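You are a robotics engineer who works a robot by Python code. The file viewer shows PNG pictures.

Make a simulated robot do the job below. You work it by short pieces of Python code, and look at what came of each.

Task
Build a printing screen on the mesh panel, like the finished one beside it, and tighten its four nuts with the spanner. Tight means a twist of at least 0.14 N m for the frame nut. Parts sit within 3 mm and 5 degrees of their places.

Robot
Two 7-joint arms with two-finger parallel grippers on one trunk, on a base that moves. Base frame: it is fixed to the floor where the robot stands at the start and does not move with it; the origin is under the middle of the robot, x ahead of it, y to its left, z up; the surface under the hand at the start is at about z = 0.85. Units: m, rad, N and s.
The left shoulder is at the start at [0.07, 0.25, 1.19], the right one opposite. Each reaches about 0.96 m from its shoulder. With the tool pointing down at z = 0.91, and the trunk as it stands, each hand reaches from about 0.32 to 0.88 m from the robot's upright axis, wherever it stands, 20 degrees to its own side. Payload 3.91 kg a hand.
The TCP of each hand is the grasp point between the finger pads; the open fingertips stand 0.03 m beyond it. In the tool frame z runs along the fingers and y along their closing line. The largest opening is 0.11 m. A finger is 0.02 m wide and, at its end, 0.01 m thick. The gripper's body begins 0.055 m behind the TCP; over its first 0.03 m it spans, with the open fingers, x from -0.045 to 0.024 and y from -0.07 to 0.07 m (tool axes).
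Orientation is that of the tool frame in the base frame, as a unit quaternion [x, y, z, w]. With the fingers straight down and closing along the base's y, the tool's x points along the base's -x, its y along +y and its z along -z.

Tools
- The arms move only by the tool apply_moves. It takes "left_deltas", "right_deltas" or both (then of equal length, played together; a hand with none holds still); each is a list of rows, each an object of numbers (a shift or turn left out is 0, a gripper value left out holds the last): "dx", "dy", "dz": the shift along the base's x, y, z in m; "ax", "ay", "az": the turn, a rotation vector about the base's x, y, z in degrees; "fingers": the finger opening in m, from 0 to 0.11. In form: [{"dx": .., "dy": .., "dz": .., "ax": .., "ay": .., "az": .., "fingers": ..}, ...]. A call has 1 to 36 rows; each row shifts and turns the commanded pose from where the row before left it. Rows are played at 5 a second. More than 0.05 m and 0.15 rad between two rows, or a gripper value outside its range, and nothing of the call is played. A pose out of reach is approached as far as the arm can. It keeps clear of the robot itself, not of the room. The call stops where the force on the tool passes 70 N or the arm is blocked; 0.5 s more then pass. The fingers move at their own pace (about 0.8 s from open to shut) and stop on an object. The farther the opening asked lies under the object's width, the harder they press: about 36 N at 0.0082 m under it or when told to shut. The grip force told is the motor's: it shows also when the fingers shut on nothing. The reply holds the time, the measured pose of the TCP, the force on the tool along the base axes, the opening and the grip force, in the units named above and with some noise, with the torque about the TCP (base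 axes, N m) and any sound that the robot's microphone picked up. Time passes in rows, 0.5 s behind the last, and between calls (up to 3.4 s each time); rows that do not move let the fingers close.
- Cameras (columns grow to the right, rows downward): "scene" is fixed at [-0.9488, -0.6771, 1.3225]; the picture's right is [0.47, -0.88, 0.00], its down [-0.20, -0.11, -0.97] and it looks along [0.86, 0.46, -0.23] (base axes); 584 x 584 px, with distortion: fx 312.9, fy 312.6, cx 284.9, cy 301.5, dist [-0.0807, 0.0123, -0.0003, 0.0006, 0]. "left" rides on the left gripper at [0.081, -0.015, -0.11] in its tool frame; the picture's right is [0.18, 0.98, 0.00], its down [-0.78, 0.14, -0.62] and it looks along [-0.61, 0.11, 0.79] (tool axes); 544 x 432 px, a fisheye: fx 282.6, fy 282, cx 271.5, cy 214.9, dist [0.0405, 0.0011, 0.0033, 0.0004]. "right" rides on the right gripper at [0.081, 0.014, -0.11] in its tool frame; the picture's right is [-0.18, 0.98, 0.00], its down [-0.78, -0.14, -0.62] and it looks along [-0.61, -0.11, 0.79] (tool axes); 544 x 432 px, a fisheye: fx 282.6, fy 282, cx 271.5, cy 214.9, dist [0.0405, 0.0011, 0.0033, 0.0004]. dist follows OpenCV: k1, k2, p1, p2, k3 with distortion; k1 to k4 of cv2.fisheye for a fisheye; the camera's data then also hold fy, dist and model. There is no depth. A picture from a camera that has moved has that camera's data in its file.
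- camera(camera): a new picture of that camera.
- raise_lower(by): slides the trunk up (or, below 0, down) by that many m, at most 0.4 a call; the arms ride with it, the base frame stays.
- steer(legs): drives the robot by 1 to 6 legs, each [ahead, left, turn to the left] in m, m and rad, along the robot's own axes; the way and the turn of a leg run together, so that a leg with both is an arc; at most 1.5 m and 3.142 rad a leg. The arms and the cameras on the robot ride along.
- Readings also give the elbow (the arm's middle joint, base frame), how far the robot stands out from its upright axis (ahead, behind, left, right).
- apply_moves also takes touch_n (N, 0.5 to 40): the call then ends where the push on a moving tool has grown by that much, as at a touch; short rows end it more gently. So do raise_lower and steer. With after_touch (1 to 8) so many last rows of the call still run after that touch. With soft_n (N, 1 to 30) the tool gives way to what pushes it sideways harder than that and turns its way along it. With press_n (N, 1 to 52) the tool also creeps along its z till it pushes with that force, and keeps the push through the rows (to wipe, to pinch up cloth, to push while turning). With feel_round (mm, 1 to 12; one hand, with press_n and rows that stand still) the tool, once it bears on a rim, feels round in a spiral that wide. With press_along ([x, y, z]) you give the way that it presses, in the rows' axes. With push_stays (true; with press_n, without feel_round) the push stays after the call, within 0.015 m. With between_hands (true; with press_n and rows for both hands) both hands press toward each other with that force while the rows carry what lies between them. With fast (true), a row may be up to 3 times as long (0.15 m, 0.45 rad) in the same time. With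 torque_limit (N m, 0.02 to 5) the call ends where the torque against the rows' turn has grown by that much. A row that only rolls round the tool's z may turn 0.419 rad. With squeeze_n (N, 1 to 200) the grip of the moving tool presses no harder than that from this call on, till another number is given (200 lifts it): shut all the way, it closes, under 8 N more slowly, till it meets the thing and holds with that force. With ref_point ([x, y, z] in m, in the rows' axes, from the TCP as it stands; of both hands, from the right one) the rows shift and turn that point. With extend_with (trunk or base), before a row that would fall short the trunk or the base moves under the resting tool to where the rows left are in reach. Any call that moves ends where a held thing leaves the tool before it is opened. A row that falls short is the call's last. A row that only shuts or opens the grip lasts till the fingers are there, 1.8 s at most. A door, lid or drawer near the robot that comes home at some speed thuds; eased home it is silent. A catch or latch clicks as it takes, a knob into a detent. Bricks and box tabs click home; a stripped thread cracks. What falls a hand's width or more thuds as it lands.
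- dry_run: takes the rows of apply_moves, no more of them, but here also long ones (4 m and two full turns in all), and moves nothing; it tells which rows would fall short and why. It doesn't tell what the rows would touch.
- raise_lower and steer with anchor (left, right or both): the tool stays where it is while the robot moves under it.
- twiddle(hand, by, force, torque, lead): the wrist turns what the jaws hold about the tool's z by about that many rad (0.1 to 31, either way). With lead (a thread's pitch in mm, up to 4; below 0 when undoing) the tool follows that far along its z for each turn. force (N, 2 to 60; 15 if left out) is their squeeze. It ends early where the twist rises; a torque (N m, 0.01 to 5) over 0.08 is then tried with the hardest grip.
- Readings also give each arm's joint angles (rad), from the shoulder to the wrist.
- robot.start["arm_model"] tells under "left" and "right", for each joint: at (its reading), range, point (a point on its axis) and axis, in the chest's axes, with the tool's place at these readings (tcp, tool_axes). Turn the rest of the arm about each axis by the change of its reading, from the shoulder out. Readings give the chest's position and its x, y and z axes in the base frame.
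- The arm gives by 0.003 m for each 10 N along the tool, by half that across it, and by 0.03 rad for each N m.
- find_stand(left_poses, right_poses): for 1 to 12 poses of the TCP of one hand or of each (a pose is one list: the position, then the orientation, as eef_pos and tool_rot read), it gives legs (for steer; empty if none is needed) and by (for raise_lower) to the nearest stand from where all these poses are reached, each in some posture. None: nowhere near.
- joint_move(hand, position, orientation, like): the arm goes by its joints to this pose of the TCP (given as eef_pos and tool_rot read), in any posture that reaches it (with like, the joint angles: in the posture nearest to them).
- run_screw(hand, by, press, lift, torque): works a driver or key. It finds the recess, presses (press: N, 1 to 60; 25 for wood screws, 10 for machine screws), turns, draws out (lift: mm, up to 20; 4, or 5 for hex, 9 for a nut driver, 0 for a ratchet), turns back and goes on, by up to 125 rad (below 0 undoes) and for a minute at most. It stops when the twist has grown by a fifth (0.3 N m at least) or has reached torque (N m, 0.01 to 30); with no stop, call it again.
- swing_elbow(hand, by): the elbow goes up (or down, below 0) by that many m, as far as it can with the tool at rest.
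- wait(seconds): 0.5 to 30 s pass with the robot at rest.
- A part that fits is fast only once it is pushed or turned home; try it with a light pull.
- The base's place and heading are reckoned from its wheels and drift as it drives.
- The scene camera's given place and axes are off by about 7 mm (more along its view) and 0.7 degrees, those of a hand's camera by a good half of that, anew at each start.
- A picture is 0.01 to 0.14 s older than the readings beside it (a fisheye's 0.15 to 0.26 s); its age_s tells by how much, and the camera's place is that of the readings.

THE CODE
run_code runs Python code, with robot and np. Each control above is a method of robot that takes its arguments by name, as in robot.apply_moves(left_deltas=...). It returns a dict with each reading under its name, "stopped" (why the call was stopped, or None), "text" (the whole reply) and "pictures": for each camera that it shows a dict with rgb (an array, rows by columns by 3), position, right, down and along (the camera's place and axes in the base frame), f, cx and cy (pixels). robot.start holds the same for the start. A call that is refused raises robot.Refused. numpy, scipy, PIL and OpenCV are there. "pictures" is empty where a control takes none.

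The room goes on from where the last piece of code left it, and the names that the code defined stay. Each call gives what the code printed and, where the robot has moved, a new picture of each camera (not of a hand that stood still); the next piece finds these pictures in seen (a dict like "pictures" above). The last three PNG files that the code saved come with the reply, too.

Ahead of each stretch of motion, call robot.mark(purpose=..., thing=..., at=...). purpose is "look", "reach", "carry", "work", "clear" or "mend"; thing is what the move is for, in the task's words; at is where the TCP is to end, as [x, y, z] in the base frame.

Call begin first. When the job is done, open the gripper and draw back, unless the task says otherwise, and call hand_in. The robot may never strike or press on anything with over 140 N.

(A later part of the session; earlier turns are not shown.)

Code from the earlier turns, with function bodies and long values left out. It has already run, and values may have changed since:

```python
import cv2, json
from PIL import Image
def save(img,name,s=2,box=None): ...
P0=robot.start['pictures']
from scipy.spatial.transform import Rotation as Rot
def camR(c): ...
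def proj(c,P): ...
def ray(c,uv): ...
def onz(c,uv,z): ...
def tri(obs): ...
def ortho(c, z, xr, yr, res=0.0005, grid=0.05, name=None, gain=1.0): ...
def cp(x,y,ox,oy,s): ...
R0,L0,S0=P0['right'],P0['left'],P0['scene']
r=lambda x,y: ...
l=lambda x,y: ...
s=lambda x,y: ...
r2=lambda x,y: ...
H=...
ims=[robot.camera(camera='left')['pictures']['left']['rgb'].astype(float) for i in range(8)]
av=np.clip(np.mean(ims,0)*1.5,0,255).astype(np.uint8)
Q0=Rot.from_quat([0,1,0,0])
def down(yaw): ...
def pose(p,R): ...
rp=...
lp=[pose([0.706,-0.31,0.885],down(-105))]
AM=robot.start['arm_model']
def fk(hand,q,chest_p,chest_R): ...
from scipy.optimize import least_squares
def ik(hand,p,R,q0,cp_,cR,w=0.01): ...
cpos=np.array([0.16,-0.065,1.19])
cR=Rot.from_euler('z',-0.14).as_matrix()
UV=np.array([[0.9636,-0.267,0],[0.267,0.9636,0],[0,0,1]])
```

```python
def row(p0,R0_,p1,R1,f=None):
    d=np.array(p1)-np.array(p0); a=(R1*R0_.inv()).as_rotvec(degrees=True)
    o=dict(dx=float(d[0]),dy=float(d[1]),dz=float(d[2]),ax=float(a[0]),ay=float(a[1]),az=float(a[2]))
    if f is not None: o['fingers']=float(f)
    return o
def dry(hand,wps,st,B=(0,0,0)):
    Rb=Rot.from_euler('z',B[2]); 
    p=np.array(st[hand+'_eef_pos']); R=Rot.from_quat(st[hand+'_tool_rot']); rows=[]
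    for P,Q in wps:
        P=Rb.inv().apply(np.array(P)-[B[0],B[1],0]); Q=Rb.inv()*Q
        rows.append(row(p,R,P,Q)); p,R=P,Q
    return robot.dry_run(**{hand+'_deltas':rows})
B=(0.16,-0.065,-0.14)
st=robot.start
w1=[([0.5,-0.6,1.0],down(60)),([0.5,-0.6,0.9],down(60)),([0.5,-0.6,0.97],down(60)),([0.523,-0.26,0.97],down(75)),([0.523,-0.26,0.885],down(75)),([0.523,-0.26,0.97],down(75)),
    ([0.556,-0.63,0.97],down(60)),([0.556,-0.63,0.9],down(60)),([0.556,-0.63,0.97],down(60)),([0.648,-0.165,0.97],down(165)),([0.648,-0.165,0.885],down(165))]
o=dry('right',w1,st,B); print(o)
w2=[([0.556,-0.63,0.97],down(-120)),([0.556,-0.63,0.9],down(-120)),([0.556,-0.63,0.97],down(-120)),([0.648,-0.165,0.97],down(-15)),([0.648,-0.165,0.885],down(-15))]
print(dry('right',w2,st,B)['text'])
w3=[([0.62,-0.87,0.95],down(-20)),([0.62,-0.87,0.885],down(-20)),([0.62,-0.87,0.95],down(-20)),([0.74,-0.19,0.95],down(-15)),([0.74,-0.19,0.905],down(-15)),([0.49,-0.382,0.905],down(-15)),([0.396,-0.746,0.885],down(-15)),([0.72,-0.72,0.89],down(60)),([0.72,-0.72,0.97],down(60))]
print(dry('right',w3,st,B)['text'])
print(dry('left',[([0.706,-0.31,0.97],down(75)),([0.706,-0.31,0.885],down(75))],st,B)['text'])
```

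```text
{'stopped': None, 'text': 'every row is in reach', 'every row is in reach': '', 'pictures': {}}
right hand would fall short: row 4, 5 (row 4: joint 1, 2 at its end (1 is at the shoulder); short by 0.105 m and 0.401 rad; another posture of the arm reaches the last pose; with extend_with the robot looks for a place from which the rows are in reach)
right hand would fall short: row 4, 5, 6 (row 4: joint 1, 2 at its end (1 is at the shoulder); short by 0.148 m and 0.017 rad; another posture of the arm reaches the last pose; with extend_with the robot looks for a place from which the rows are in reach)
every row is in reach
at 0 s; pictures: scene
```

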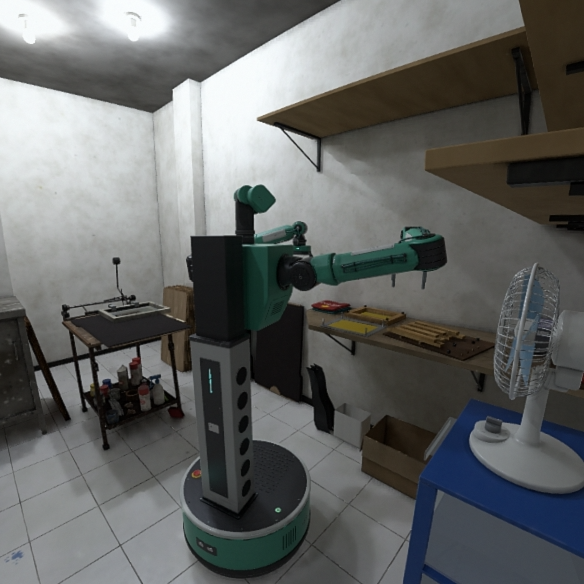

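```python
robot.mark(purpose='reach',thing='frame bars on the board',at=[0.52,-0.68,1.134])
o=robot.steer(legs=[[0.161,-0.054,-0.143]])
print(o['text'])
```

```text
time: 2.2
left_eef_pos: [0.705, -0.1472, 1.1667]
left_tool_rot: [0.071, 0.997, 0.0, 0.0]
left_contact_force: [-0.4, 1.5, 1.1]
left_torque: [-0.05, -0.02, 0.02]
left_width: 0.1099
left_grip_force: 0.1
left_joint angles: [1.726, 0.279, -1.33, 1.6, -1.41, 1.847, -1.782]
left_elbow: [0.6569, 0.2076, 1.2543]
right_eef_pos: [0.5187, -0.6838, 1.1354]
right_tool_rot: [0.072, 0.997, 0.001, -0.001]
right_contact_force: [-0.8, -0.7, 0.0]
right_torque: [0.01, -0.01, -0.01]
right_width: 0.1099
right_grip_force: 0.0
right_joint angles: [0.093, 1.778, 0.096, 1.836, 1.822, -1.695, 0.281]
right_elbow: [0.1487, -0.7101, 1.2777]
trunk travel left (down, up): [-0.625, 0.315]
robot x, y, heading: [0.1627, -0.0692, -0.143]
stands out: [0.598, 0.29, 0.413, 0.716]
chest position: [0.1638, -0.0676, 1.1902]
chest axes: [[0.9898, -0.1422, -0.0029], [0.1422, 0.9898, 0.0016], [0.0027, -0.002, 1.0]]
at 2 s; pictures: scene, right, left
```

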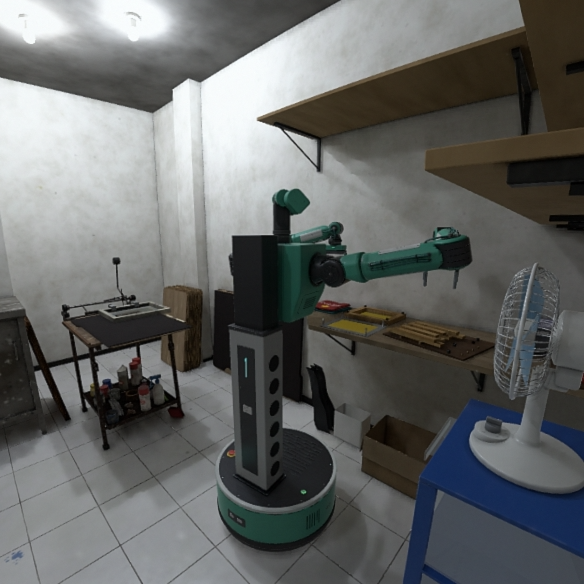

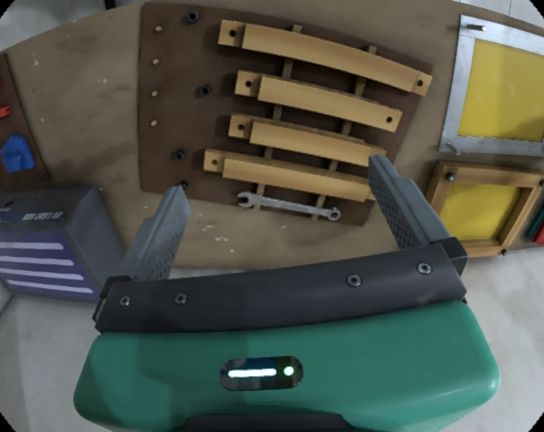

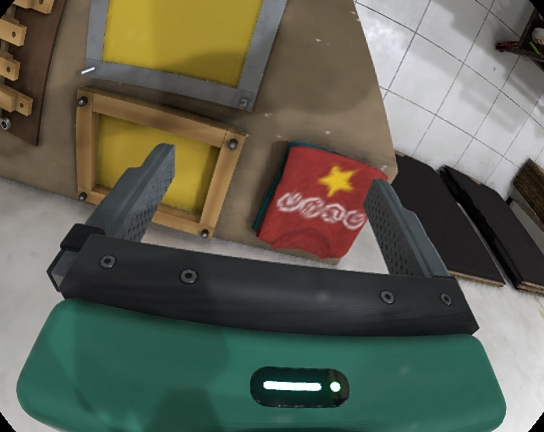

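```python
SH={}
def shot(cam,n=8,key=None):
    ps=[robot.camera(camera=cam)['pictures'][cam] for i in range(n)]
    c=dict(ps[-1]); 
    c['rgbf']=np.mean([p['rgb'].astype(np.float32) for p in ps],0); c['rgb']=np.clip(c['rgbf']+.5,0,255).astype(np.uint8)
    c['position']=np.mean([p['position'] for p in ps],0)
    M=np.mean([camR(p) for p in ps],0); U,_,Vt=np.linalg.svd(M); M=U@Vt
    c['right'],c['down'],c['along']=M
    c['sd']=(np.std([p['position'] for p in ps],0),np.std([p['along'] for p in ps],0)); c['cam']=cam
    if key: SH[key]=c
    return c
def view(c,name,s,box,gain=1.3):
    save(np.clip(c['rgb'].astype(float)*gain,0,255).astype(np.uint8),name,s,box)
print(robot.camera(camera='right').keys())
R1=shot('right',12,'R1'); L1=shot('left',12,'L1'); print(R1['sd'],L1['sd'])
view(L1,'l.png',7,(65,50,265,250))
view(R1,'r.png',4,(135,0,465,240))
view(R1,'s.png',10,(225,175,355,235))
```

```text
dict_keys(['stopped', 'text', 'taken', 'pictures'])
(array([0., 0., 0.]), array([0., 0., 0.])) (array([0., 0., 0.]), array([0., 0., 0.]))
at 2 s; pictures: l.png, r.png, s.png
```

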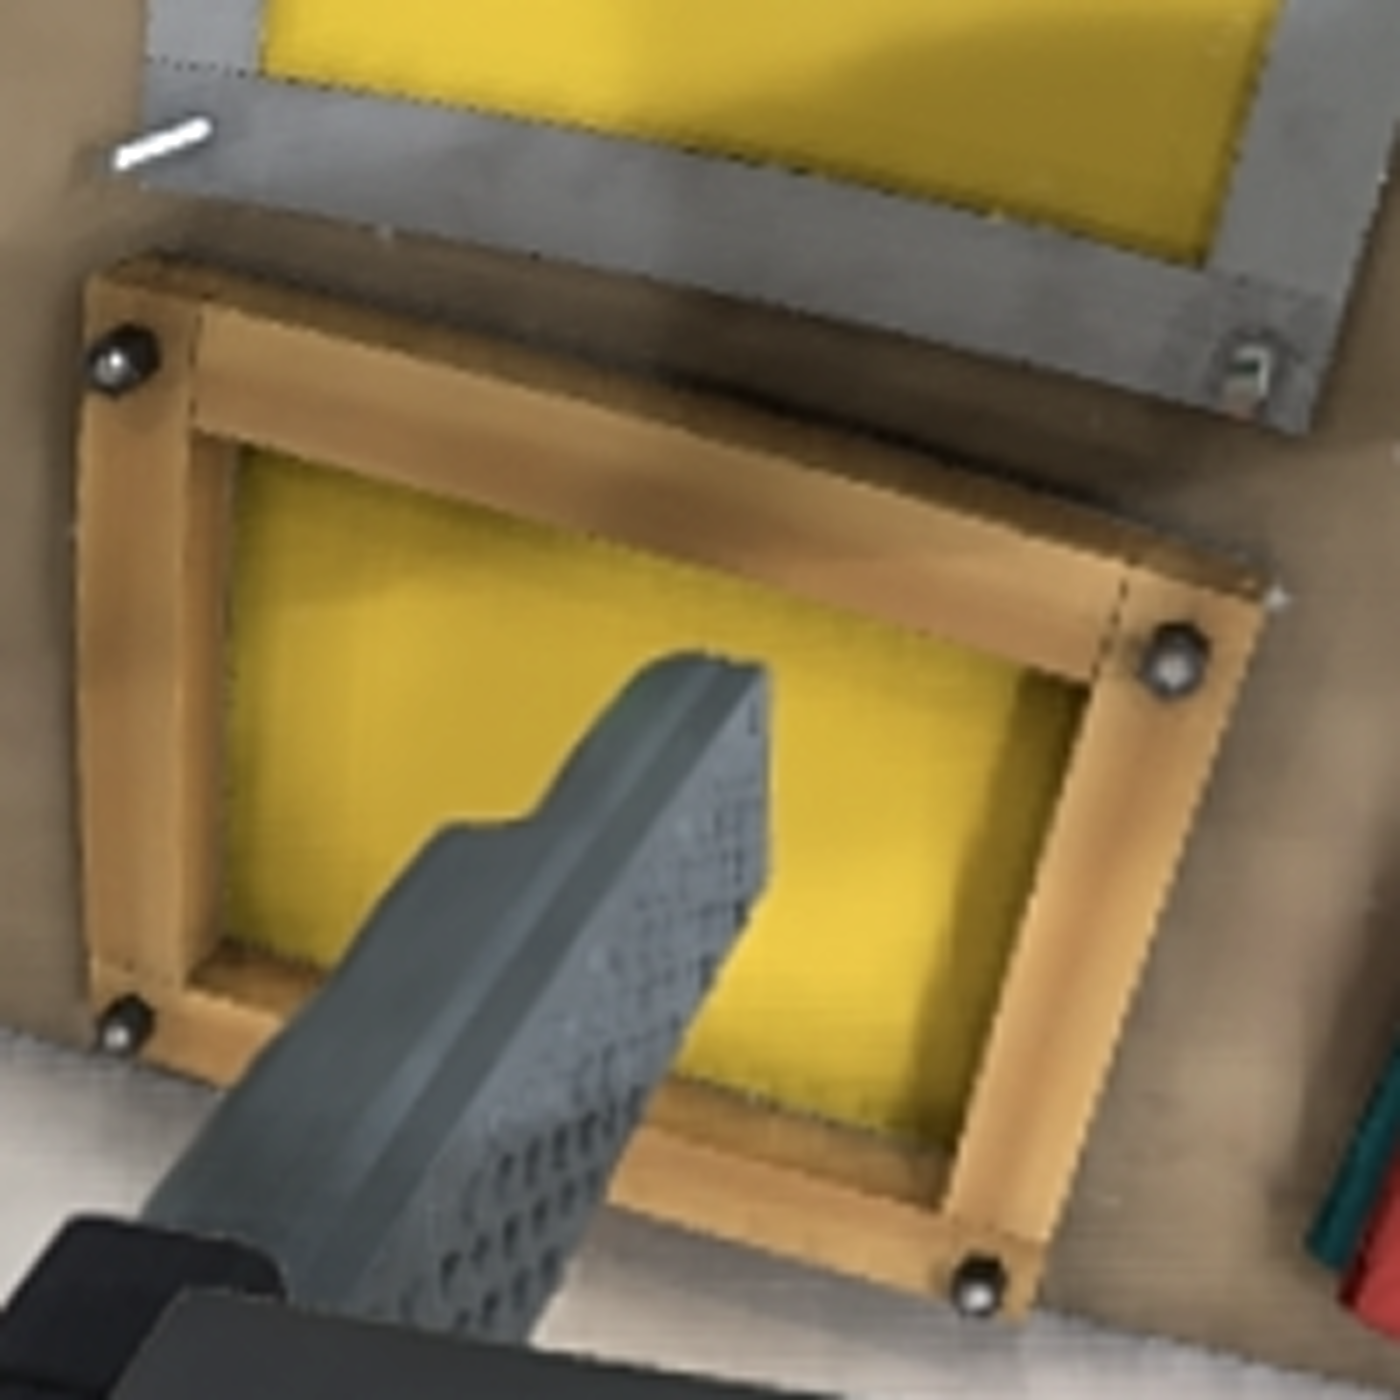

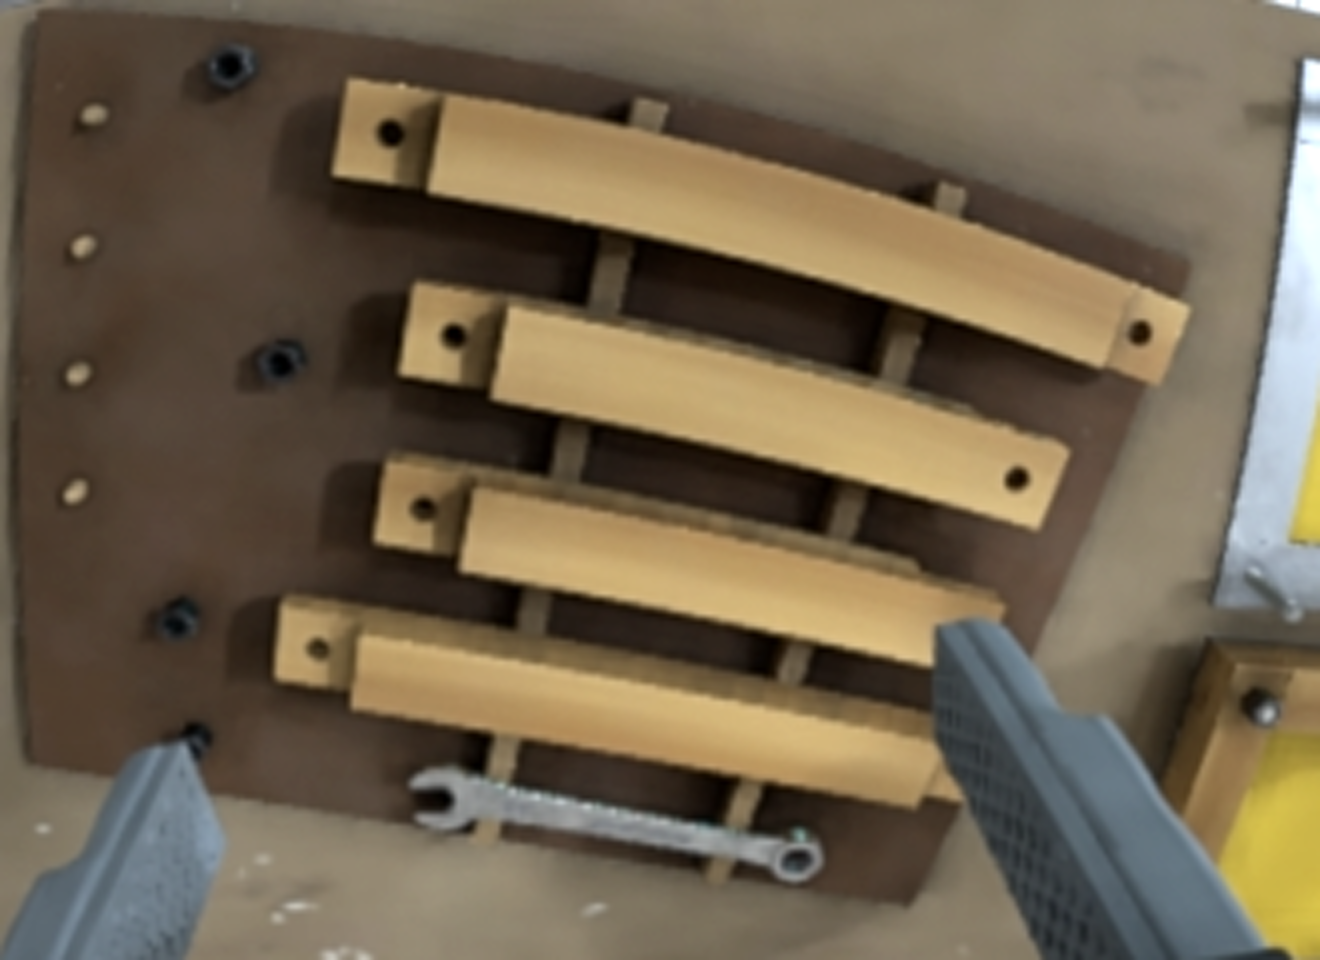

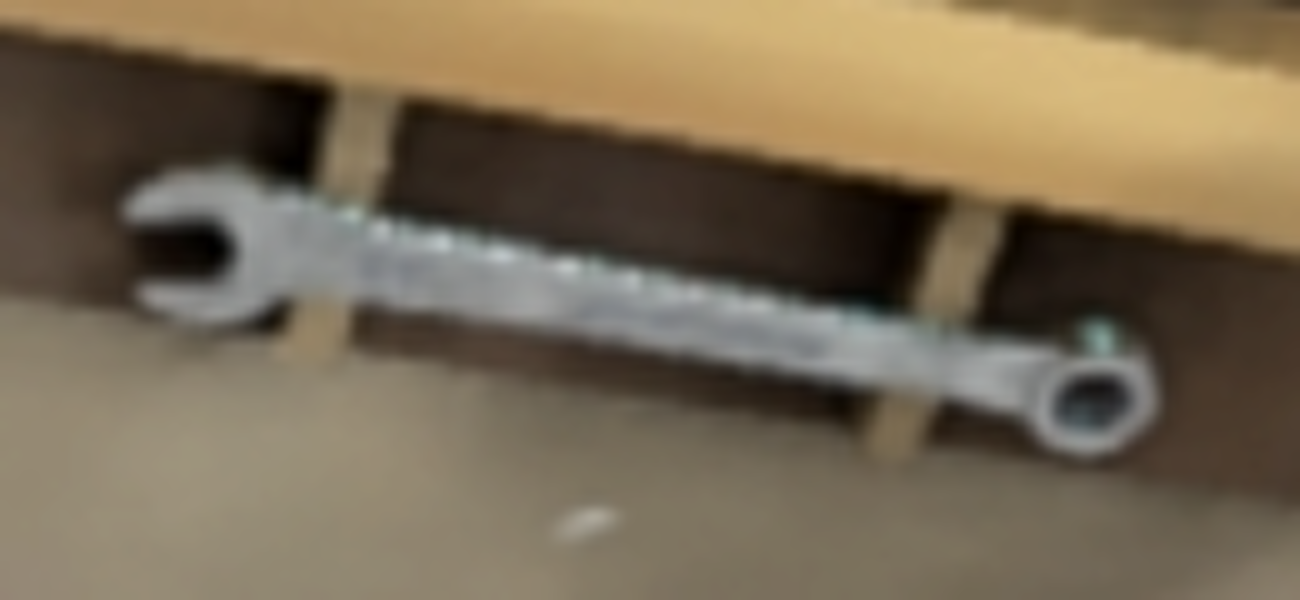

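```python
def rel(st,h,c):
    R=Rot.from_quat(st[h+'_tool_rot']).as_matrix(); p=np.array(st[h+'_eef_pos'])
    return R.T@(np.array(c['position'])-p), camR(c)@R
for h in ('right','left'):
    for st,c in ((robot.start,P0[h]),(o,SH[h[0].upper()+'1']),(o,seen[h])):
        a,b=rel(st,h,c); print(h,a,b.ravel(), c['position'])
print(o['pictures'].keys(), o['right_eef_pos'], o['right_tool_rot'])
for st in (robot.start,o):
    for h in ('right','left'):
        a,b,_=fk(h,st[h+'_joint angles'],np.array(st['chest position']),np.array(st['chest axes']).T); print(h,a-st[h+'_eef_pos'],(b*Rot.from_quat(st[h+'_tool_rot']).inv()).as_rotvec())
print(robot.camera(camera='right')['text'])
```

```text
right [ 0.0805  0.0133 -0.1103] [-0.1785  0.984  -0.0007 -0.7745 -0.1408 -0.6167 -0.6068 -0.1096  0.7872] [ 0.3639 -0.5464  1.2447]
right [ 0.0798  0.0158 -0.1099] [-0.1761  0.9844  0.0006 -0.775  -0.1383 -0.6167 -0.607  -0.1091  0.7872] [ 0.4422 -0.6569  1.2455]
right [ 0.0798  0.0158 -0.1099] [-0.1761  0.9843  0.0006 -0.775  -0.1383 -0.6167 -0.6069 -0.109   0.7872] [ 0.4422 -0.6569  1.2455]
left [ 0.0811 -0.0135 -0.1091] [ 0.1756  0.9844  0.0035 -0.7746  0.1405 -0.6167 -0.6075  0.1055  0.7873] [ 0.4714 -0.0176  1.2761]
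left [ 0.0793 -0.0154 -0.1095] [ 0.1772  0.9842 -0.0024 -0.7764  0.1383 -0.6149 -0.6048  0.1108  0.7886] [ 0.6243 -0.1512  1.2762]
left [ 0.0793 -0.0154 -0.1095] [ 0.1771  0.9841 -0.0024 -0.7763  0.1383 -0.6149 -0.6048  0.1107  0.7886] [ 0.6243 -0.1512  1.2762]
dict_keys([]) [0.5187, -0.6838, 1.1354] [0.072, 0.997, 0.001, -0.001]
right [-0.0039  0.001   0.0037] [-0.0013 -0.0044  0.0003]
left [-0.0036  0.0014  0.0029] [-0.0029 -0.0064 -0.0031]
right [-0.0026  0.0043  0.0025] [-0.0021 -0.0041  0.002 ]
left [-0.0027  0.0028  0.0031] [ 0.0001 -0.0029 -0.0021]
taken
at 2 s; pictures: none, as the robot has not moved
```

```python
for k,c,n in (('R0',R0,'right'),('L0',L0,'left')):
    c['cam']=n; c['rgbf']=c['rgb'].astype(np.float32); SH[k]=c
    U,_,Vt=np.linalg.svd(camR(c)); c['right'],c['down'],c['along']=U@Vt
def nomM(sg):
    az=np.radians(10.2)*sg; t=np.radians(38.0)
    al=np.array([-np.sin(t)*np.cos(az),-np.sin(t)*np.sin(az),np.cos(t)]); ri=np.array([-np.sin(az),np.cos(az),0]); dn=np.cross(al,ri)
    return np.array([0.0805,0.0145*sg,-0.1098]),np.array([ri,dn,al])
NOM={'right':nomM(1),'left':nomM(-1)}
def toolpose(c):
    t,M=NOM[c['cam']]; R=camR(c).T@M
    return np.array(c['position'])-R@t,R
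CAL={'right':np.zeros(6),'left':np.zeros(6)}; ODO=np.zeros(3)
def cc(c,cal=None,odo=None):
    """camera with the fitted mount"""
    cal=CAL[c['cam']] if cal is None else cal
    p,R=toolpose(c); t,M=NOM[c['cam']]
    if c.get('stage0'):
        odo=ODO if odo is None else odo
        Rz=Rot.from_euler('z',odo[2]).as_matrix(); p=Rz@p+[odo[0],odo[1],0]; R=Rz@R
    d=dict(c); d['position']=p+R@(t+cal[:3]); M2=M@Rot.from_rotvec(cal[3:]).as_matrix().T@R.T
    d['right'],d['down'],d['along']=M2
    return d
SH['R0']['stage0']=True; SH['L0']['stage0']=True
def patch(c,P,half,res,ex=(1,0,0),ey=(0,1,0)):
    g=np.arange(-half,half+res/2,res); A,Bq=np.meshgrid(g,g,indexing='ij')
    pts=np.array(P)+A.reshape(-1,1)*np.array(ex)+Bq.reshape(-1,1)*np.array(ey)
    uv=proj(c,pts).astype(np.float32)
    return cv2.remap(c['rgbf'],uv[:,0].reshape(A.shape),uv[:,1].reshape(A.shape),cv2.INTER_CUBIC),A,Bq
def blob(c,uv,z,rad=0.0035,dark=True,it=3,ex=(1,0,0),ey=(0,1,0),P=None):
    P=onz(c,uv,z)[0] if P is None else np.array(P,float)
    for i in range(it):
        im,A,Bq=patch(c,P,rad*2.2,rad/20,ex,ey); g=im[...,:2].mean(2); rr=np.hypot(A,Bq)
        ring=(rr>rad*1.55)&(rr<rad*2.1)
        X=np.c_[np.ones(ring.sum()),A[ring],Bq[ring]]; co=np.linalg.lstsq(X,g[ring],rcond=None)[0]; bg=co[0]+co[1]*A+co[2]*Bq
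        w=(1-g/bg) if dark else (g/bg-1)
        pk=np.percentile(w[rr<rad],60)
        w=np.clip((w/pk-0.3)/0.4,0,1)*(rr<rad*1.7)
        P=P+np.array(ex)*(w*A).sum()/w.sum()+np.array(ey)*(w*Bq).sum()/w.sum()
    return proj(c,P)[0],2*np.sqrt(w.sum()*(rad/20)**2/np.pi)
def edgefit(c,Pa,Pb,fn,hw=0.004,n=30,nrm=None,sign=0):
    """sub-pixel edge points between 3D points Pa,Pb; returns 3D points"""
    Pa=np.array(Pa,float);Pb=np.array(Pb,float); d=(Pb-Pa)/np.linalg.norm(Pb-Pa)
    nn=np.cross([0,0,1],d) if nrm is None else np.array(nrm,float)
    s=np.linspace(-hw,hw,81); out=[]
    for t in np.linspace(0,1,n):
        Pm=Pa+(Pb-Pa)*t; L=np.linalg.norm(Pb-Pa)/n
        pts=(Pm+s[:,None,None]*nn+np.linspace(-L/2,L/2,7)[None,:,None]*d).reshape(-1,3)
        uv=proj(c,pts).astype(np.float32)
        if uv[:,0].min()<1 or uv[:,1].min()<1 or uv[:,0].max()>542 or uv[:,1].max()>430: continue
        v=fn(cv2.remap(c['rgbf'],uv[:,0].reshape(81,7),uv[:,1].reshape(81,7),cv2.INTER_CUBIC)).mean(1)
        gr=np.gradient(v); gr=np.abs(gr) if sign==0 else np.maximum(gr*sign,0)
        w=np.maximum(gr-0.5*gr.max(),0)
        k=gr.argmax(); a=k;b=k
        while a>0 and w[a-1]>0:a-=1
        while b<80 and w[b+1]>0:b+=1
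        if w[a:b+1].sum()>0: out.append(Pm+nn*(w[a:b+1]*s[a:b+1]).sum()/w[a:b+1].sum())
    return np.array(out)
def linefit(pts):
    p=pts.copy()
    for i in range(4):
        m=p.mean(0); d=np.linalg.svd(p-m)[2][0]; e=np.linalg.norm((pts-m)-np.outer((pts-m)@d,d),axis=1)
        p=pts[e<max(2.5*np.median(e),1e-4)]
    return m,d,np.median(e)
def isect(l1,l2):
    t=np.linalg.lstsq(np.c_[l1[1],-l2[1]],l2[0]-l1[0],rcond=None)[0]; return l1[0]+t[0]*l1[1]
yel=lambda im:(im[...,0]+im[...,1])/2-im[...,2]
lum=lambda im: im.mean(-1)
PU=np.array([np.cos(np.radians(-15.2)),np.sin(np.radians(-15.2)),0]); PV=np.cross([0,0,1],PU)
def ycorner(c,uv,name,L=0.05):
    P=onz(c,uv,0.852)[0]; su=1 if name[1]=='N' else -1; sv=1 if name[2]=='R' else -1
    for i in range(2):
        a=linefit(edgefit(c,P+su*PU*0.006,P+su*PU*L,yel,n=12)); b=linefit(edgefit(c,P+sv*PV*0.006,P+sv*PV*L,yel,n=12))
        P=isect(a,b)
    return proj(c,P)[0]
OBS={}
def add(k,n,uv,w=1.0): OBS[(k,n)]=(np.array(uv,float),w)
r3=lambda x,y: cp(x,y,135,0,4); l3=lambda x,y: cp(x,y,65,50,7)
ZH={'A_l':.878,'A_r':.878,'B_l':.889,'B_r':.878,'C_l':.889,'C_r':.878,'D_l':.878,'D_r':.878}
for n in ('A_l','A_r','B_l','B_r','C_l','D_l','D_r'):
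    uv,d=blob(SH['R0'],r2(*H[n]),ZH[n]); add('R0',n,uv); print('R0',n,uv-r2(*H[n]),round(d,4))
for n,v in {'A_l':(1140,332),'A_r':(390,132),'B_l':(1017,478),'B_r':(454,335),'C_r':(424,508),'D_r':(319,649)}.items():
    uv,d=blob(SH['R1'],r3(*v),ZH[n]); add('R1',n,uv); print('R1',n,uv-r3(*v),round(d,4))
for k,n,uv in [('R0','yNR',r(415,228)),('R0','yNL',r(1018,363)),('R0','yFL',r(815,787)),('L0','yNR',l(203,153)),('L0','yNL',l(672,297)),('L0','yFR',l(175,496)),
               ('L1','yFR',l3(262,75)),('L1','yFL',l3(1205,268)),('R1','yFR',r3(1290,541)),('R1','yNR',(476,39))]:
    u2=ycorner(SH[k],uv,n); add(k,n,u2); print(k,n,u2-uv)
def overlay(c,name,s,box,pts=None,lines=None,gain=1.3,uvs=None):
    img=np.clip(c['rgb'].astype(float)*gain,0,255).astype(np.uint8)[box[1]:box[3],box[0]:box[2]]
    im=cv2.resize(np.ascontiguousarray(img),None,fx=s,fy=s,interpolation=cv2.INTER_CUBIC)
    T=lambda uv: np.round(((np.atleast_2d(uv)-box[:2]+0.5)*s-0.5)*16).astype(np.int32)
    if pts is not None:
        for q in T(proj(c,pts)): cv2.circle(im,tuple(int(a) for a in q),32,(255,0,0),-1,cv2.LINE_AA,4)
    if uvs is not None:
        for q in T(np.array(uvs)): cv2.circle(im,tuple(int(a) for a in q),32,(0,255,0),-1,cv2.LINE_AA,4)
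    for L in (lines or []):
        L=np.array(L); LL=np.concatenate([np.linspace(L[i],L[i+1],8) for i in range(len(L)-1)])
        cv2.polylines(im,[T(proj(c,LL))],False,(255,0,0),1,cv2.LINE_AA,4)
    if name: Image.fromarray(im).save(name)
    return im
def fingerlines(c,w):
    p,R=toolpose(c)
    return [[p+R@np.array([x,sg*w/2,z]) for x,z in ((0.01,-0.03),(0.01,0.03),(-0.01,0.03),(-0.01,-0.03))] for sg in (1,-1)]
overlay(R1,'r.png',4,(100,130,460,310),lines=fingerlines(R1,0.11))
overlay(L1,'l.png',4,(80,130,460,310),lines=fingerlines(L1,0.11))
view(L1,'s.png',8,(0,0,120,150))
```

```text
R0 A_l [0.0714 0.3303] 0.0083
R0 A_r [0.3363 0.1989] 0.009
R0 B_l [-0.0487  0.1115] 0.0082
R0 B_r [0.0429 0.1765] 0.0085
R0 C_l [0.1741 0.2811] 0.0082
R0 D_l [0.1609 0.2209] 0.008
R0 D_r [0.0259 0.0799] 0.0082
R1 A_l [-0.0406  0.1903] 0.0085
R1 A_r [0.2157 0.2881] 0.0082
R1 B_l [-0.0753  0.1668] 0.0084
R1 B_r [0.0517 0.2238] 0.0079
R1 C_r [0.011  0.1795] 0.0088
R1 D_r [-0.2215 -0.104 ] 0.0085
R0 yNR [ 0.026  -0.5146]
R0 yNL [-0.5687  0.5786]
R0 yFL [-0.5589  0.0073]
L0 yNR [0.647  0.2208]
L0 yNL [0.2056 0.9139]
L0 yFR [ 0.384  -0.4886]
L1 yFR [-0.2734 -0.1821]
L1 yFL [-0.0624 -0.0776]
R1 yFR [-0.65   -0.0516]
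R1 yNR [-1.1454 -1.0195]
at 2 s; pictures: r.png, l.png, s.png
```

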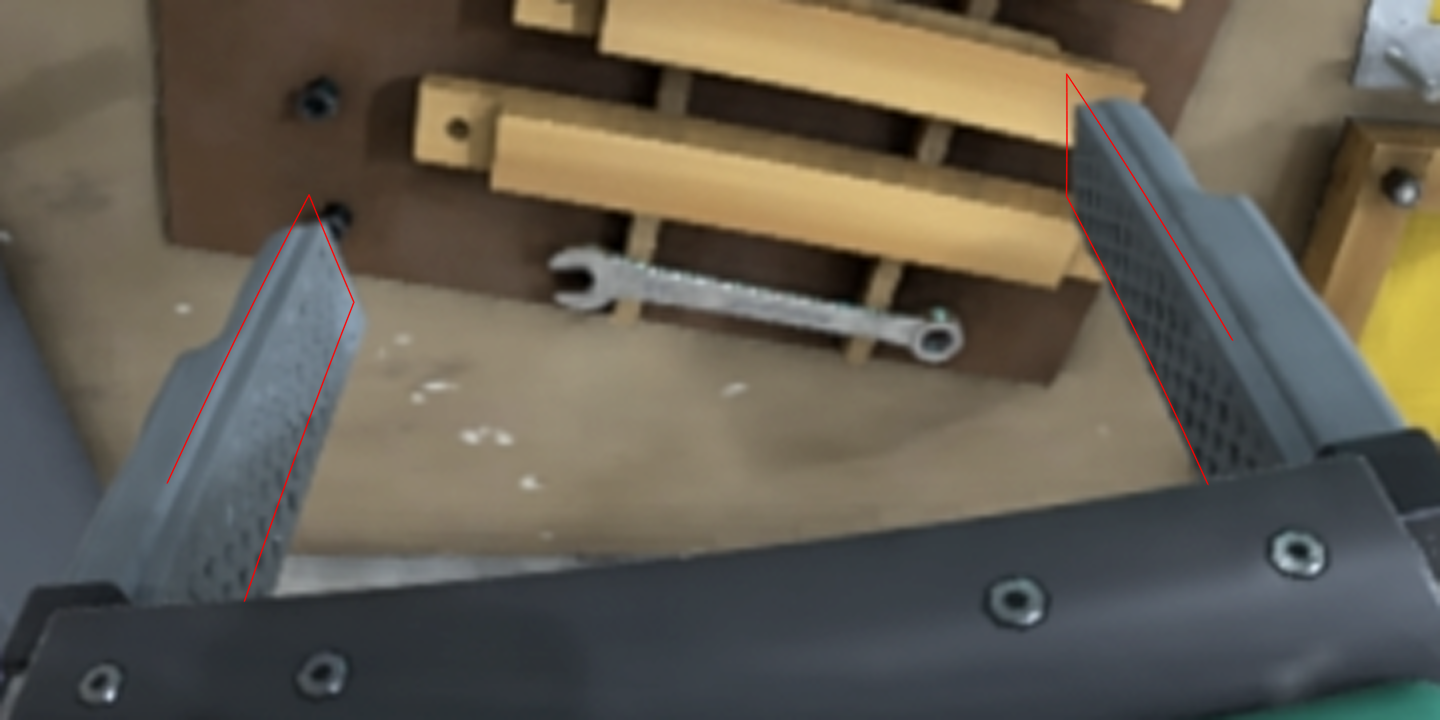

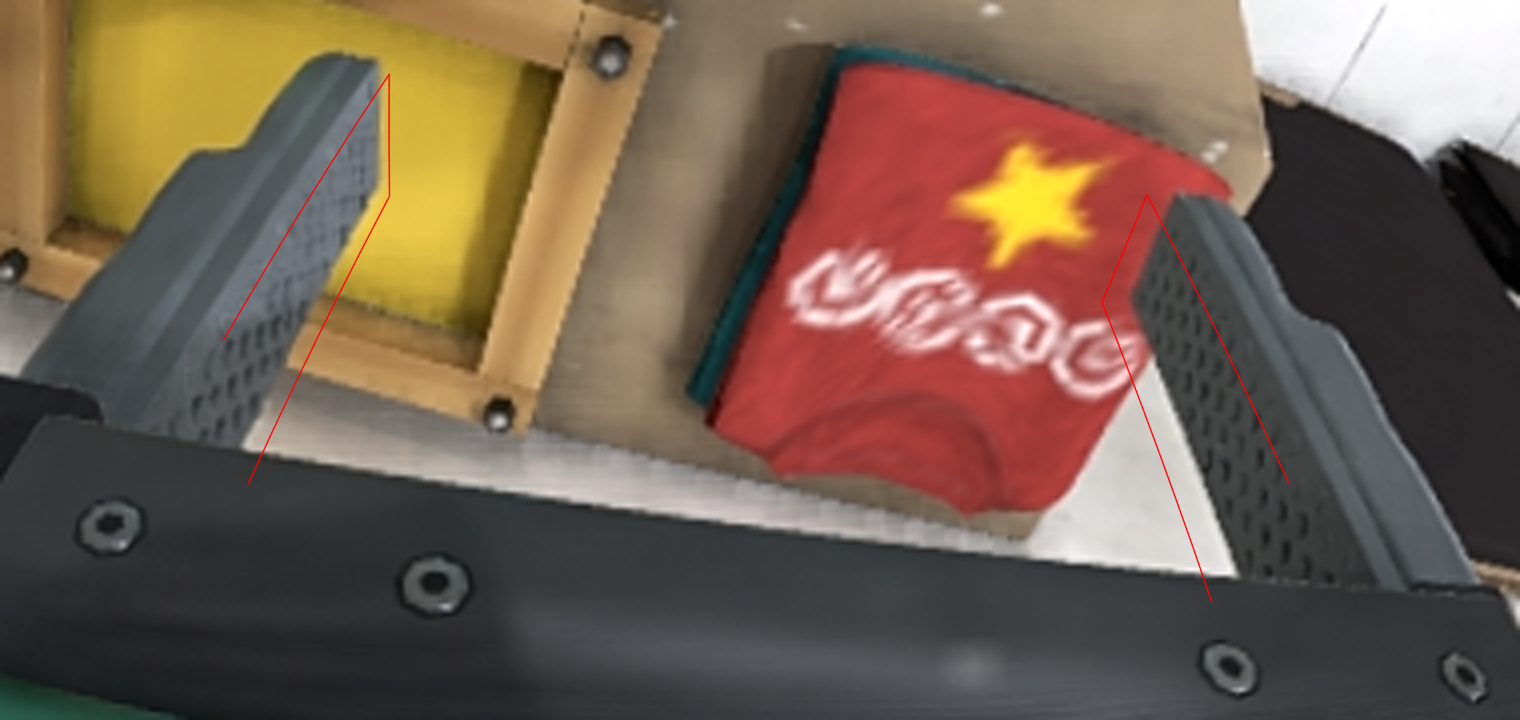

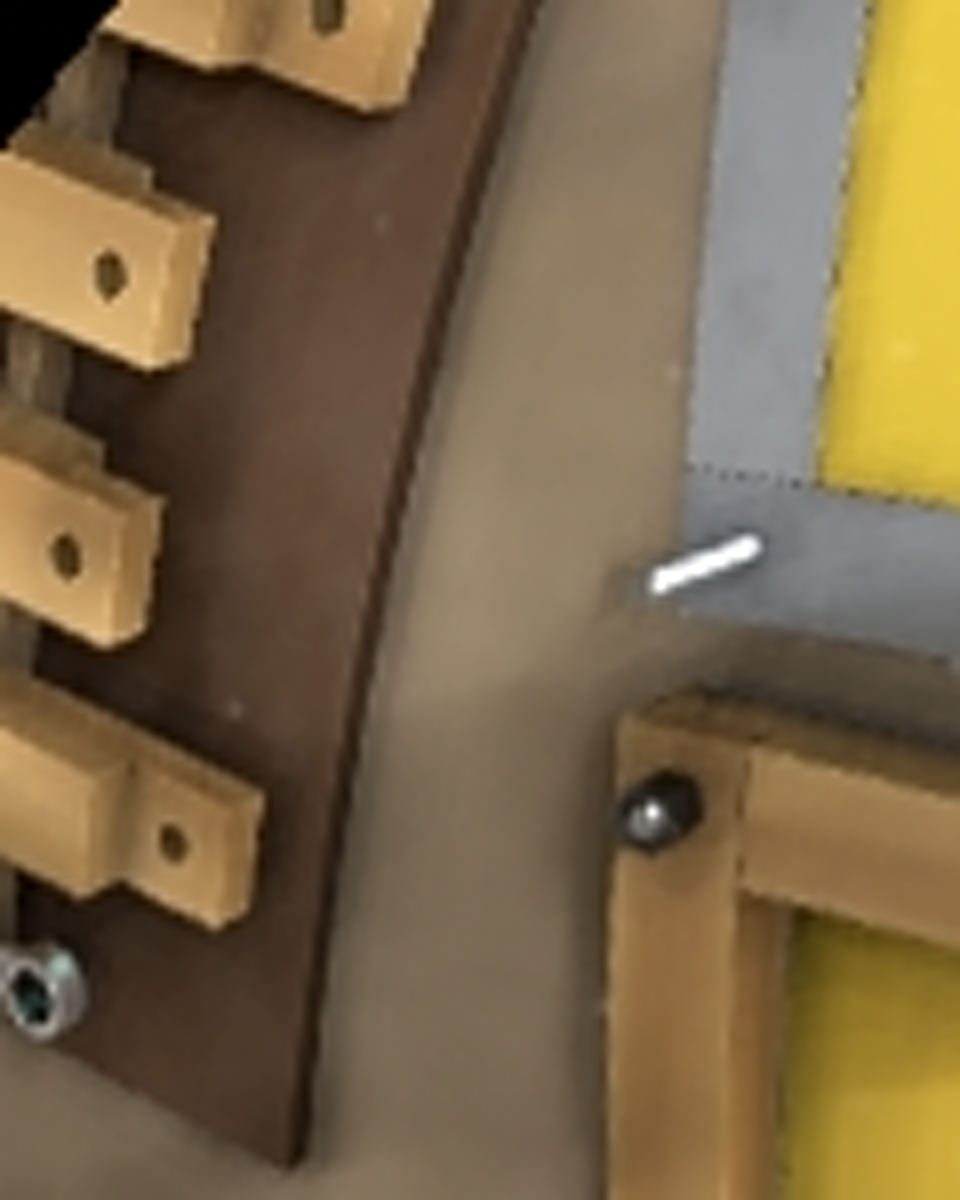

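```python
l4=lambda x,y: cp(x,y,0,0,8)
for n,v in {'B_l':(110,273),'C_l':(66,555),'D_l':(174,844)}.items():
    uv,d=blob(SH['L1'],l4(*v),ZH[n]); add('L1',n,uv); print(n,uv-l4(*v),d)
# stud tips and model nut tops, by eye
add('R0','sNR',r(435,192),.3); add('L0','sNR',l(125,120),.3); add('R0','sNL',r(1148,380),.3); add('L0','sNL',l(695,293),.3)
add('R0','sFR',r(225,845),.3); add('L0','sFR',l(105,545),.3); add('L1','sFR',l4(656,584),.3); add('R1','sFR',r3(1292,608),.3); add('R0','sFL',r(875,885),.3); add('L1','sFL',l3(1243,395),.3)
add('R0','mNR',r(180,962),.5); add('L0','mNR',cp(174,323,10,125,10),.5); add('L1','mNR',l4(650,815),.5); add('R1','mNR',r3(1264,709),.5)
a=lambda x,y: cp(x,y,100,130,4); b=lambda x,y: cp(x,y,80,130,4)
HF=[('right','tip',(1,-1,0.11),a(326,221)),('right','tip',(-1,-1,0.11),a(366,322)),('right','tip',(1,1,0.11),a(1075,106)),('right','tip',(-1,1,0.11),a(1073,212)),
    ('left','tip',(1,-1,0.11),b(379,62)),('left','tip',(-1,-1,0.11),b(378,188)),('left','tip',(1,1,0.11),b(1178,195)),('left','tip',(-1,1,0.11),b(1133,300)),
    ('right','scr',(1,-1),a(101,684)),('right','scr',(0,-1),a(323,674)),('right','scr',(0,1),a(1016,600)),('right','scr',(1,1),a(1298,552)),
    ('left','scr',(1,-1),b(110,525)),('left','scr',(0,-1),b(434,583)),('left','scr',(0,1),b(1230,667)),('left','scr',(1,1),b(1465,676))]
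PT={}; HP=np.array([0.009,0.03,0.024,-0.045,0.02,0.04,-0.045])
def BA(verbose=True,extra=None):
    global ODO,HP
    names=sorted({n for (k,n) in OBS if sum(1 for (k2,n2) in OBS if n2==n)>1})
    for n in names:
        if n not in PT: PT[n]=tri([(cc(SH[k]),v[0]) for (k,m),v in OBS.items() if m==n])[0]
    keys=sorted({k for (k,n) in OBS})
    x0=np.r_[CAL['right'],CAL['left'],ODO,HP,np.concatenate([PT[n] for n in names])]
    byk={k:[(names.index(n),v[0],v[1],n) for (kk,n),v in OBS.items() if kk==k and n in names] for k in keys}
    def f(x,rep=False):
        cal={'right':x[:6],'left':x[6:12]}; odo=x[12:15]; hp=x[15:22]; X=x[22:].reshape(-1,3); res=[]
        for k in keys:
            if not byk[k]: continue
            c=cc(SH[k],cal[SH[k]['cam']],odo); e=proj(c,X[[t[0] for t in byk[k]]])-np.array([t[1] for t in byk[k]])
            res.append((e*np.array([t[2] for t in byk[k]])[:,None]/0.25).ravel())
            if rep: print(k,' '.join('%s(%.1f,%.1f)'%(t[3],*ee) for t,ee in zip(byk[k],e)))
        for h in ('right','left'):
            c0=SH[h[0].upper()+'1']; c=cc(c0,cal[h]); p,R=toolpose(c0)
            L=[t for t in HF if t[0]==h]
            Ps=np.array([[t[2][0]*hp[0],t[2][1]*t[2][2]/2,hp[1]] if t[1]=='tip' else [hp[2],t[2][1]*hp[4+t[2][0]],hp[3] if t[2][0]==0 else hp[6]] for t in L])
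            e=proj(c,p+Ps@R.T)-np.array([t[3] for t in L]); res.append((e/np.array([0.7 if t[1]=='tip' else 0.4 for t in L])[:,None]).ravel())
            if rep: print(h,'hand',np.round(e,1).tolist())
            res.append(cal[h]/np.array([.003]*3+[.006]*3))
        res.append(odo/np.array([.004,.004,.006])); res.append([(hp[1]-0.03)/0.001,(hp[2]-0.024)/0.005,(hp[3]-hp[6])/0.0003])
        D=dict(zip(names,X))
        res.append([(D['yNR'][2]-D[n][2])/0.0003 for n in ('yNL','yFR','yFL')]+[(D['A_l'][2]-D[n][2])/0.0003 for n in ('A_r','B_r','C_r','D_r','D_l')]+[(D['B_l'][2]-D['C_l'][2])/0.0003])
        if extra: res.append(extra(D))
        return np.concatenate(res)
    s=least_squares(f,x0,loss='soft_l1',x_scale=0.001); x=s.x
    CAL['right']=x[:6].copy(); CAL['left']=x[6:12].copy(); ODO=x[12:15].copy(); HP=x[15:22].copy()
    for n,p in zip(names,x[22:].reshape(-1,3)): PT[n]=p.copy()
    sd=np.sqrt(np.diag(np.linalg.inv(s.jac.T@s.jac)))
    if verbose:
        f(x,True); print('right',CAL['right'],sd[:6]); print('left',CAL['left'],sd[6:12]); print('odo',ODO,'hp',HP)
        for n,q in zip(names,sd[22:].reshape(-1,3)): print(n,PT[n],q)
BA()
def dd(a,b): v=PT[a]-PT[b]; return round(np.hypot(*v[:2]),4),round(np.degrees(np.arctan2(v[1],v[0])),2)
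for a_,b_ in (('A_l','A_r'),('B_l','B_r'),('C_l','C_r'),('D_l','D_r'),('yNL','yNR'),('yFL','yFR'),('yFR','yNR'),('yFL','yNL'),('sNL','sNR'),('sFR','sNR')): print(a_,b_,dd(a_,b_))
```

```text
B_l [-0.0233  0.2158] 0.009120220425317875
C_l [0.0478 0.1606] 0.009108731166883155
D_l [-0.1859 -0.1212] 0.00865605880891511
Traceback (most recent call last):
  File "code10", line 49, in <module>
    BA()
    ~~^^
  File "code10", line 42, in BA
    s=least_squares(f,x0,loss='soft_l1',x_scale=0.001); x=s.x
  File "code10", line 39, in f
    res.append([(D['yNR'][2]-D[n][2])/0.0003 for n in ('yNL','yFR','yFL')]+[(D['A_l'][2]-D[n][2])/0.0003 for n in ('A_r','B_r','C_r','D_r','D_l')]+[(D['B_l'][2]-D['C_l'][2])/0.0003])
                                                                                         ~^^^
KeyError: 'C_r'
at 2 s; pictures: none, as the robot has not moved
```

```python
add('R0','C_r',r2(408,538),0.4)
BA()
def dd(a,b): v=PT[a]-PT[b]; return round(np.hypot(*v[:2]),4),round(np.degrees(np.arctan2(v[1],v[0])),2)
for a_,b_ in (('A_l','A_r'),('B_l','B_r'),('C_l','C_r'),('D_l','D_r'),('yNL','yNR'),('yFL','yFR'),('yFR','yNR'),('yFL','yNL'),('sNL','sNR'),('sFR','sNR')): print(a_,b_,dd(a_,b_))
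```

```text
L0 yNR(-0.3,0.1) yNL(-0.2,0.1) yFR(-0.1,0.2) sNR(0.1,-0.6) sNL(-0.0,0.0) sFR(-0.0,-0.1) mNR(-0.2,-0.1)
L1 yFR(0.8,-0.1) yFL(0.1,0.0) B_l(-0.1,0.1) C_l(0.0,0.0) D_l(0.1,-0.1) sFR(-0.0,0.0) sFL(0.1,-0.2) mNR(0.1,-0.1)
R0 A_l(0.2,0.0) A_r(-0.1,-0.0) B_l(0.2,-0.0) B_r(-0.0,0.1) C_l(-0.0,-0.0) D_l(-0.1,0.1) D_r(-0.3,0.0) yNR(0.6,-0.2) yNL(0.6,-0.1) yFL(-0.2,-0.1) sNR(-0.1,0.5) sNL(0.0,-0.0) sFR(0.2,-0.2) sFL(-0.1,0.2) mNR(0.2,0.1) C_r(0.2,0.1)
R1 A_l(-0.2,-0.0) A_r(0.1,0.0) B_l(-0.1,-0.0) B_r(0.0,-0.1) C_r(-0.0,-0.0) D_r(0.2,-0.0) yFR(-0.4,-0.0) yNR(-0.1,0.1) sFR(-0.1,0.3) mNR(-0.2,0.0)
right hand [[-0.1, 0.7], [0.3, 0.1], [0.4, 0.3], [0.6, 1.7], [-0.2, -0.6], [-0.0, -0.4], [0.1, 0.2], [-0.1, 0.2]]
left hand [[0.3, -0.3], [0.7, -1.4], [0.1, -0.5], [-0.2, -0.3], [0.0, -0.1], [0.0, -0.0], [-0.1, 0.1], [-0.0, 0.2]]
right [ 0.0041 -0.0011  0.0005  0.0011  0.0013  0.0001] [0.0005 0.0004 0.0011 0.002  0.0026 0.0018]
left [-0.0054  0.0001  0.0069  0.0069 -0.0023 -0.001 ] [0.0005 0.0003 0.0011 0.0017 0.0031 0.0015]
odo [ 0.0003  0.0016 -0.0003] hp [ 0.0094  0.0296  0.0234 -0.0628  0.0247  0.045  -0.0629]
A_l [ 0.5554 -0.4885  0.8821] [0.0008 0.0007 0.0018]
A_r [ 0.4313 -0.7042  0.8821] [0.0007 0.0007 0.0018]
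B_l [ 0.5925 -0.5441  0.894 ] [0.0009 0.0006 0.0016]
B_r [ 0.4978 -0.7083  0.8821] [0.0007 0.0007 0.0018]
C_l [ 0.6441 -0.5744  0.894 ] [0.001  0.0006 0.0016]
C_r [ 0.55   -0.7386  0.8821] [0.0008 0.0008 0.0018]
D_l [ 0.7107 -0.5785  0.8821] [0.0011 0.0007 0.0017]
D_r [ 0.587  -0.7943  0.8821] [0.0009 0.0011 0.0018]
mNR [ 0.7205 -0.442   0.8858] [0.0012 0.0008 0.0019]
sFL [ 0.7408 -0.19    0.8848] [0.0017 0.0012 0.0031]
sFR [ 0.6764 -0.4301  0.8854] [0.0013 0.001  0.002 ]
sNL [ 0.558  -0.1384  0.8854] [0.0014 0.0013 0.0024]
sNR [ 0.4928 -0.3812  0.8835] [0.0014 0.0012 0.0022]
yFL [ 0.7229 -0.2014  0.85  ] [0.0011 0.0006 0.0018]
yFR [ 0.666  -0.4117  0.8501] [0.0011 0.001  0.0018]
yNL [ 0.5693 -0.1586  0.8498] [0.0011 0.0009 0.0019]
yNR [ 0.5125 -0.37    0.8499] [0.0009 0.0008 0.0018]
A_l A_r (np.float64(0.2489), np.float64(60.07))
B_l B_r (np.float64(0.1895), np.float64(60.02))
C_l C_r (np.float64(0.1892), np.float64(60.17))
D_l D_r (np.float64(0.2487), np.float64(60.18))
yNL yNR (np.float64(0.2189), np.float64(74.95))
yFL yFR (np.float64(0.2178), np.float64(74.86))
yFR yNR (np.float64(0.1591), np.float64(-15.19))
yFL yNL (np.float64(0.1595), np.float64(-15.57))
sNL sNR (np.float64(0.2514), np.float64(74.97))
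sFR sNR (np.float64(0.19), np.float64(-14.92))
at 2 s; pictures: none, as the robot has not moved
```

```python
from scipy.spatial.transform import Slerp
def cur(h):
    c=dict(robot.camera(camera=h)['pictures'][h]); c['cam']=h
    U,_,Vt=np.linalg.svd(camR(c)); c['right'],c['down'],c['along']=U@Vt
    p,R=toolpose(c); return p,Rot.from_matrix(R)
def yawof(R): return np.degrees((R*Q0.inv()).as_euler('zyx'))
def path(p0,R0_,wps,v=0.04,w=0.14,n=None,smooth=0.03):
    """dense blended path through waypoints -> list of (p,R)"""
    Ps=[np.array(p0,float)]+[np.array(t[0],float) for t in wps]; Rs=[R0_]+[t[1] for t in wps]
    L=[max(np.linalg.norm(Ps[i+1]-Ps[i])/v,(Rs[i+1]*Rs[i].inv()).magnitude()/w,1e-6) for i in range(len(wps))]
    T=np.r_[0,np.cumsum(L)]; sl=Slerp(T,Rot.concatenate(Rs)); Ps=np.array(Ps)
    N=n or max(1,int(np.ceil(T[-1]*1.0+ (1.5 if T[-1]>1.5 else 0))))
    if N>3:
        sp=np.ones(N); sp[0]=sp[-1]=0.4; 
        if N>6: sp[1]=sp[-2]=0.85
    else: sp=np.ones(N)
    ts=np.minimum(np.cumsum(sp)/sp.sum()*T[-1],T[-1]); out=[]
    for i,t in enumerate(ts):
        hwid=min(smooth/v,t,T[-1]-t); tt=np.clip(t+np.linspace(-hwid,hwid,9),0,T[-1])
        p=np.array([np.interp(tt,T,Ps[:,k]).mean() for k in range(3)])
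        out.append((p,sl([t])[0]))
    return out
def mkrows(h,wps,f=None,fat=0,start=None,**kw):
    p,R=start or cur(h); rows=[]
    for i,(P,Q) in enumerate(path(p,R,wps,**kw)):
        rows.append(row(p,R,P,Q,f if (f is not None and i>=fat) else None)); p,R=P,Q
    return rows
LAST={}
def brief(o,hs):
    print('t',o['time'],'stopped:',o['stopped'])
    known=set(robot.start.keys())
    for k in o:
        if k not in known: print('  ',k,o[k])
    for h in hs:
        p,R=cur(h); print(' ',h,'pose',p,'ypr',np.round(yawof(R),2),'read',o[h+'_eef_pos'],'F',o[h+'_contact_force'],'T',o[h+'_torque'],'w',o[h+'_width'],'g',o[h+'_grip_force']); print('   q',o[h+'_joint angles'],'elbow',o[h+'_elbow'])
    LAST['o']=o
def go(h,wps,f=None,fat=0,check=True,opts=None,tail=0,**kw):
    rows=mkrows(h,wps,f,fat,**kw)+[{} if f is None else {'fingers':f} for i in range(tail)]
    rows=[r_ if r_ else {'dx':0.0} for r_ in rows]
    if check:
        t=robot.dry_run(**{h+'_deltas':rows})['text']
        if 'every row is in reach' not in t: print('NOT MOVED:',t); return None
    o=robot.apply_moves(**{h+'_deltas':rows},**(opts or {})); brief(o,[h]); return o
BU=np.array([np.cos(np.radians(-29.9)),np.sin(np.radians(-29.9)),0]); BV=np.cross([0,0,1],BU)
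gA=(PT['A_l']+PT['A_r'])/2-BV*0.04; gA[2]=0.975
robot.mark(purpose='reach',thing='near long frame bar',at=[float(gA[0]),float(gA[1]),0.904])
o=go('right',[(gA,down(60.1))],f=0.048); print(gA)
R2=shot('right',8,'R2'); view(R2,'r.png',3,(60,0,500,300))
```

```text
t 5.0 stopped: None
   right joints allow a turn about the tool's z of [3.84, -2.094]
  right pose [ 0.4703 -0.6323  0.9733] ypr [60.1   0.13 -0.12] read [0.472, -0.6334, 0.9733] F [0.7, -0.5, -0.7] T [0.03, 0.03, 0.01] w 0.0483 g 0.0
   q [0.377, 1.805, -0.609, 2.119, 1.642, -1.269, -0.764] elbow [0.1242, -0.7119, 1.2716]
[ 0.4734 -0.631   0.975 ]
at 5 s; pictures: scene, right, r.png
```

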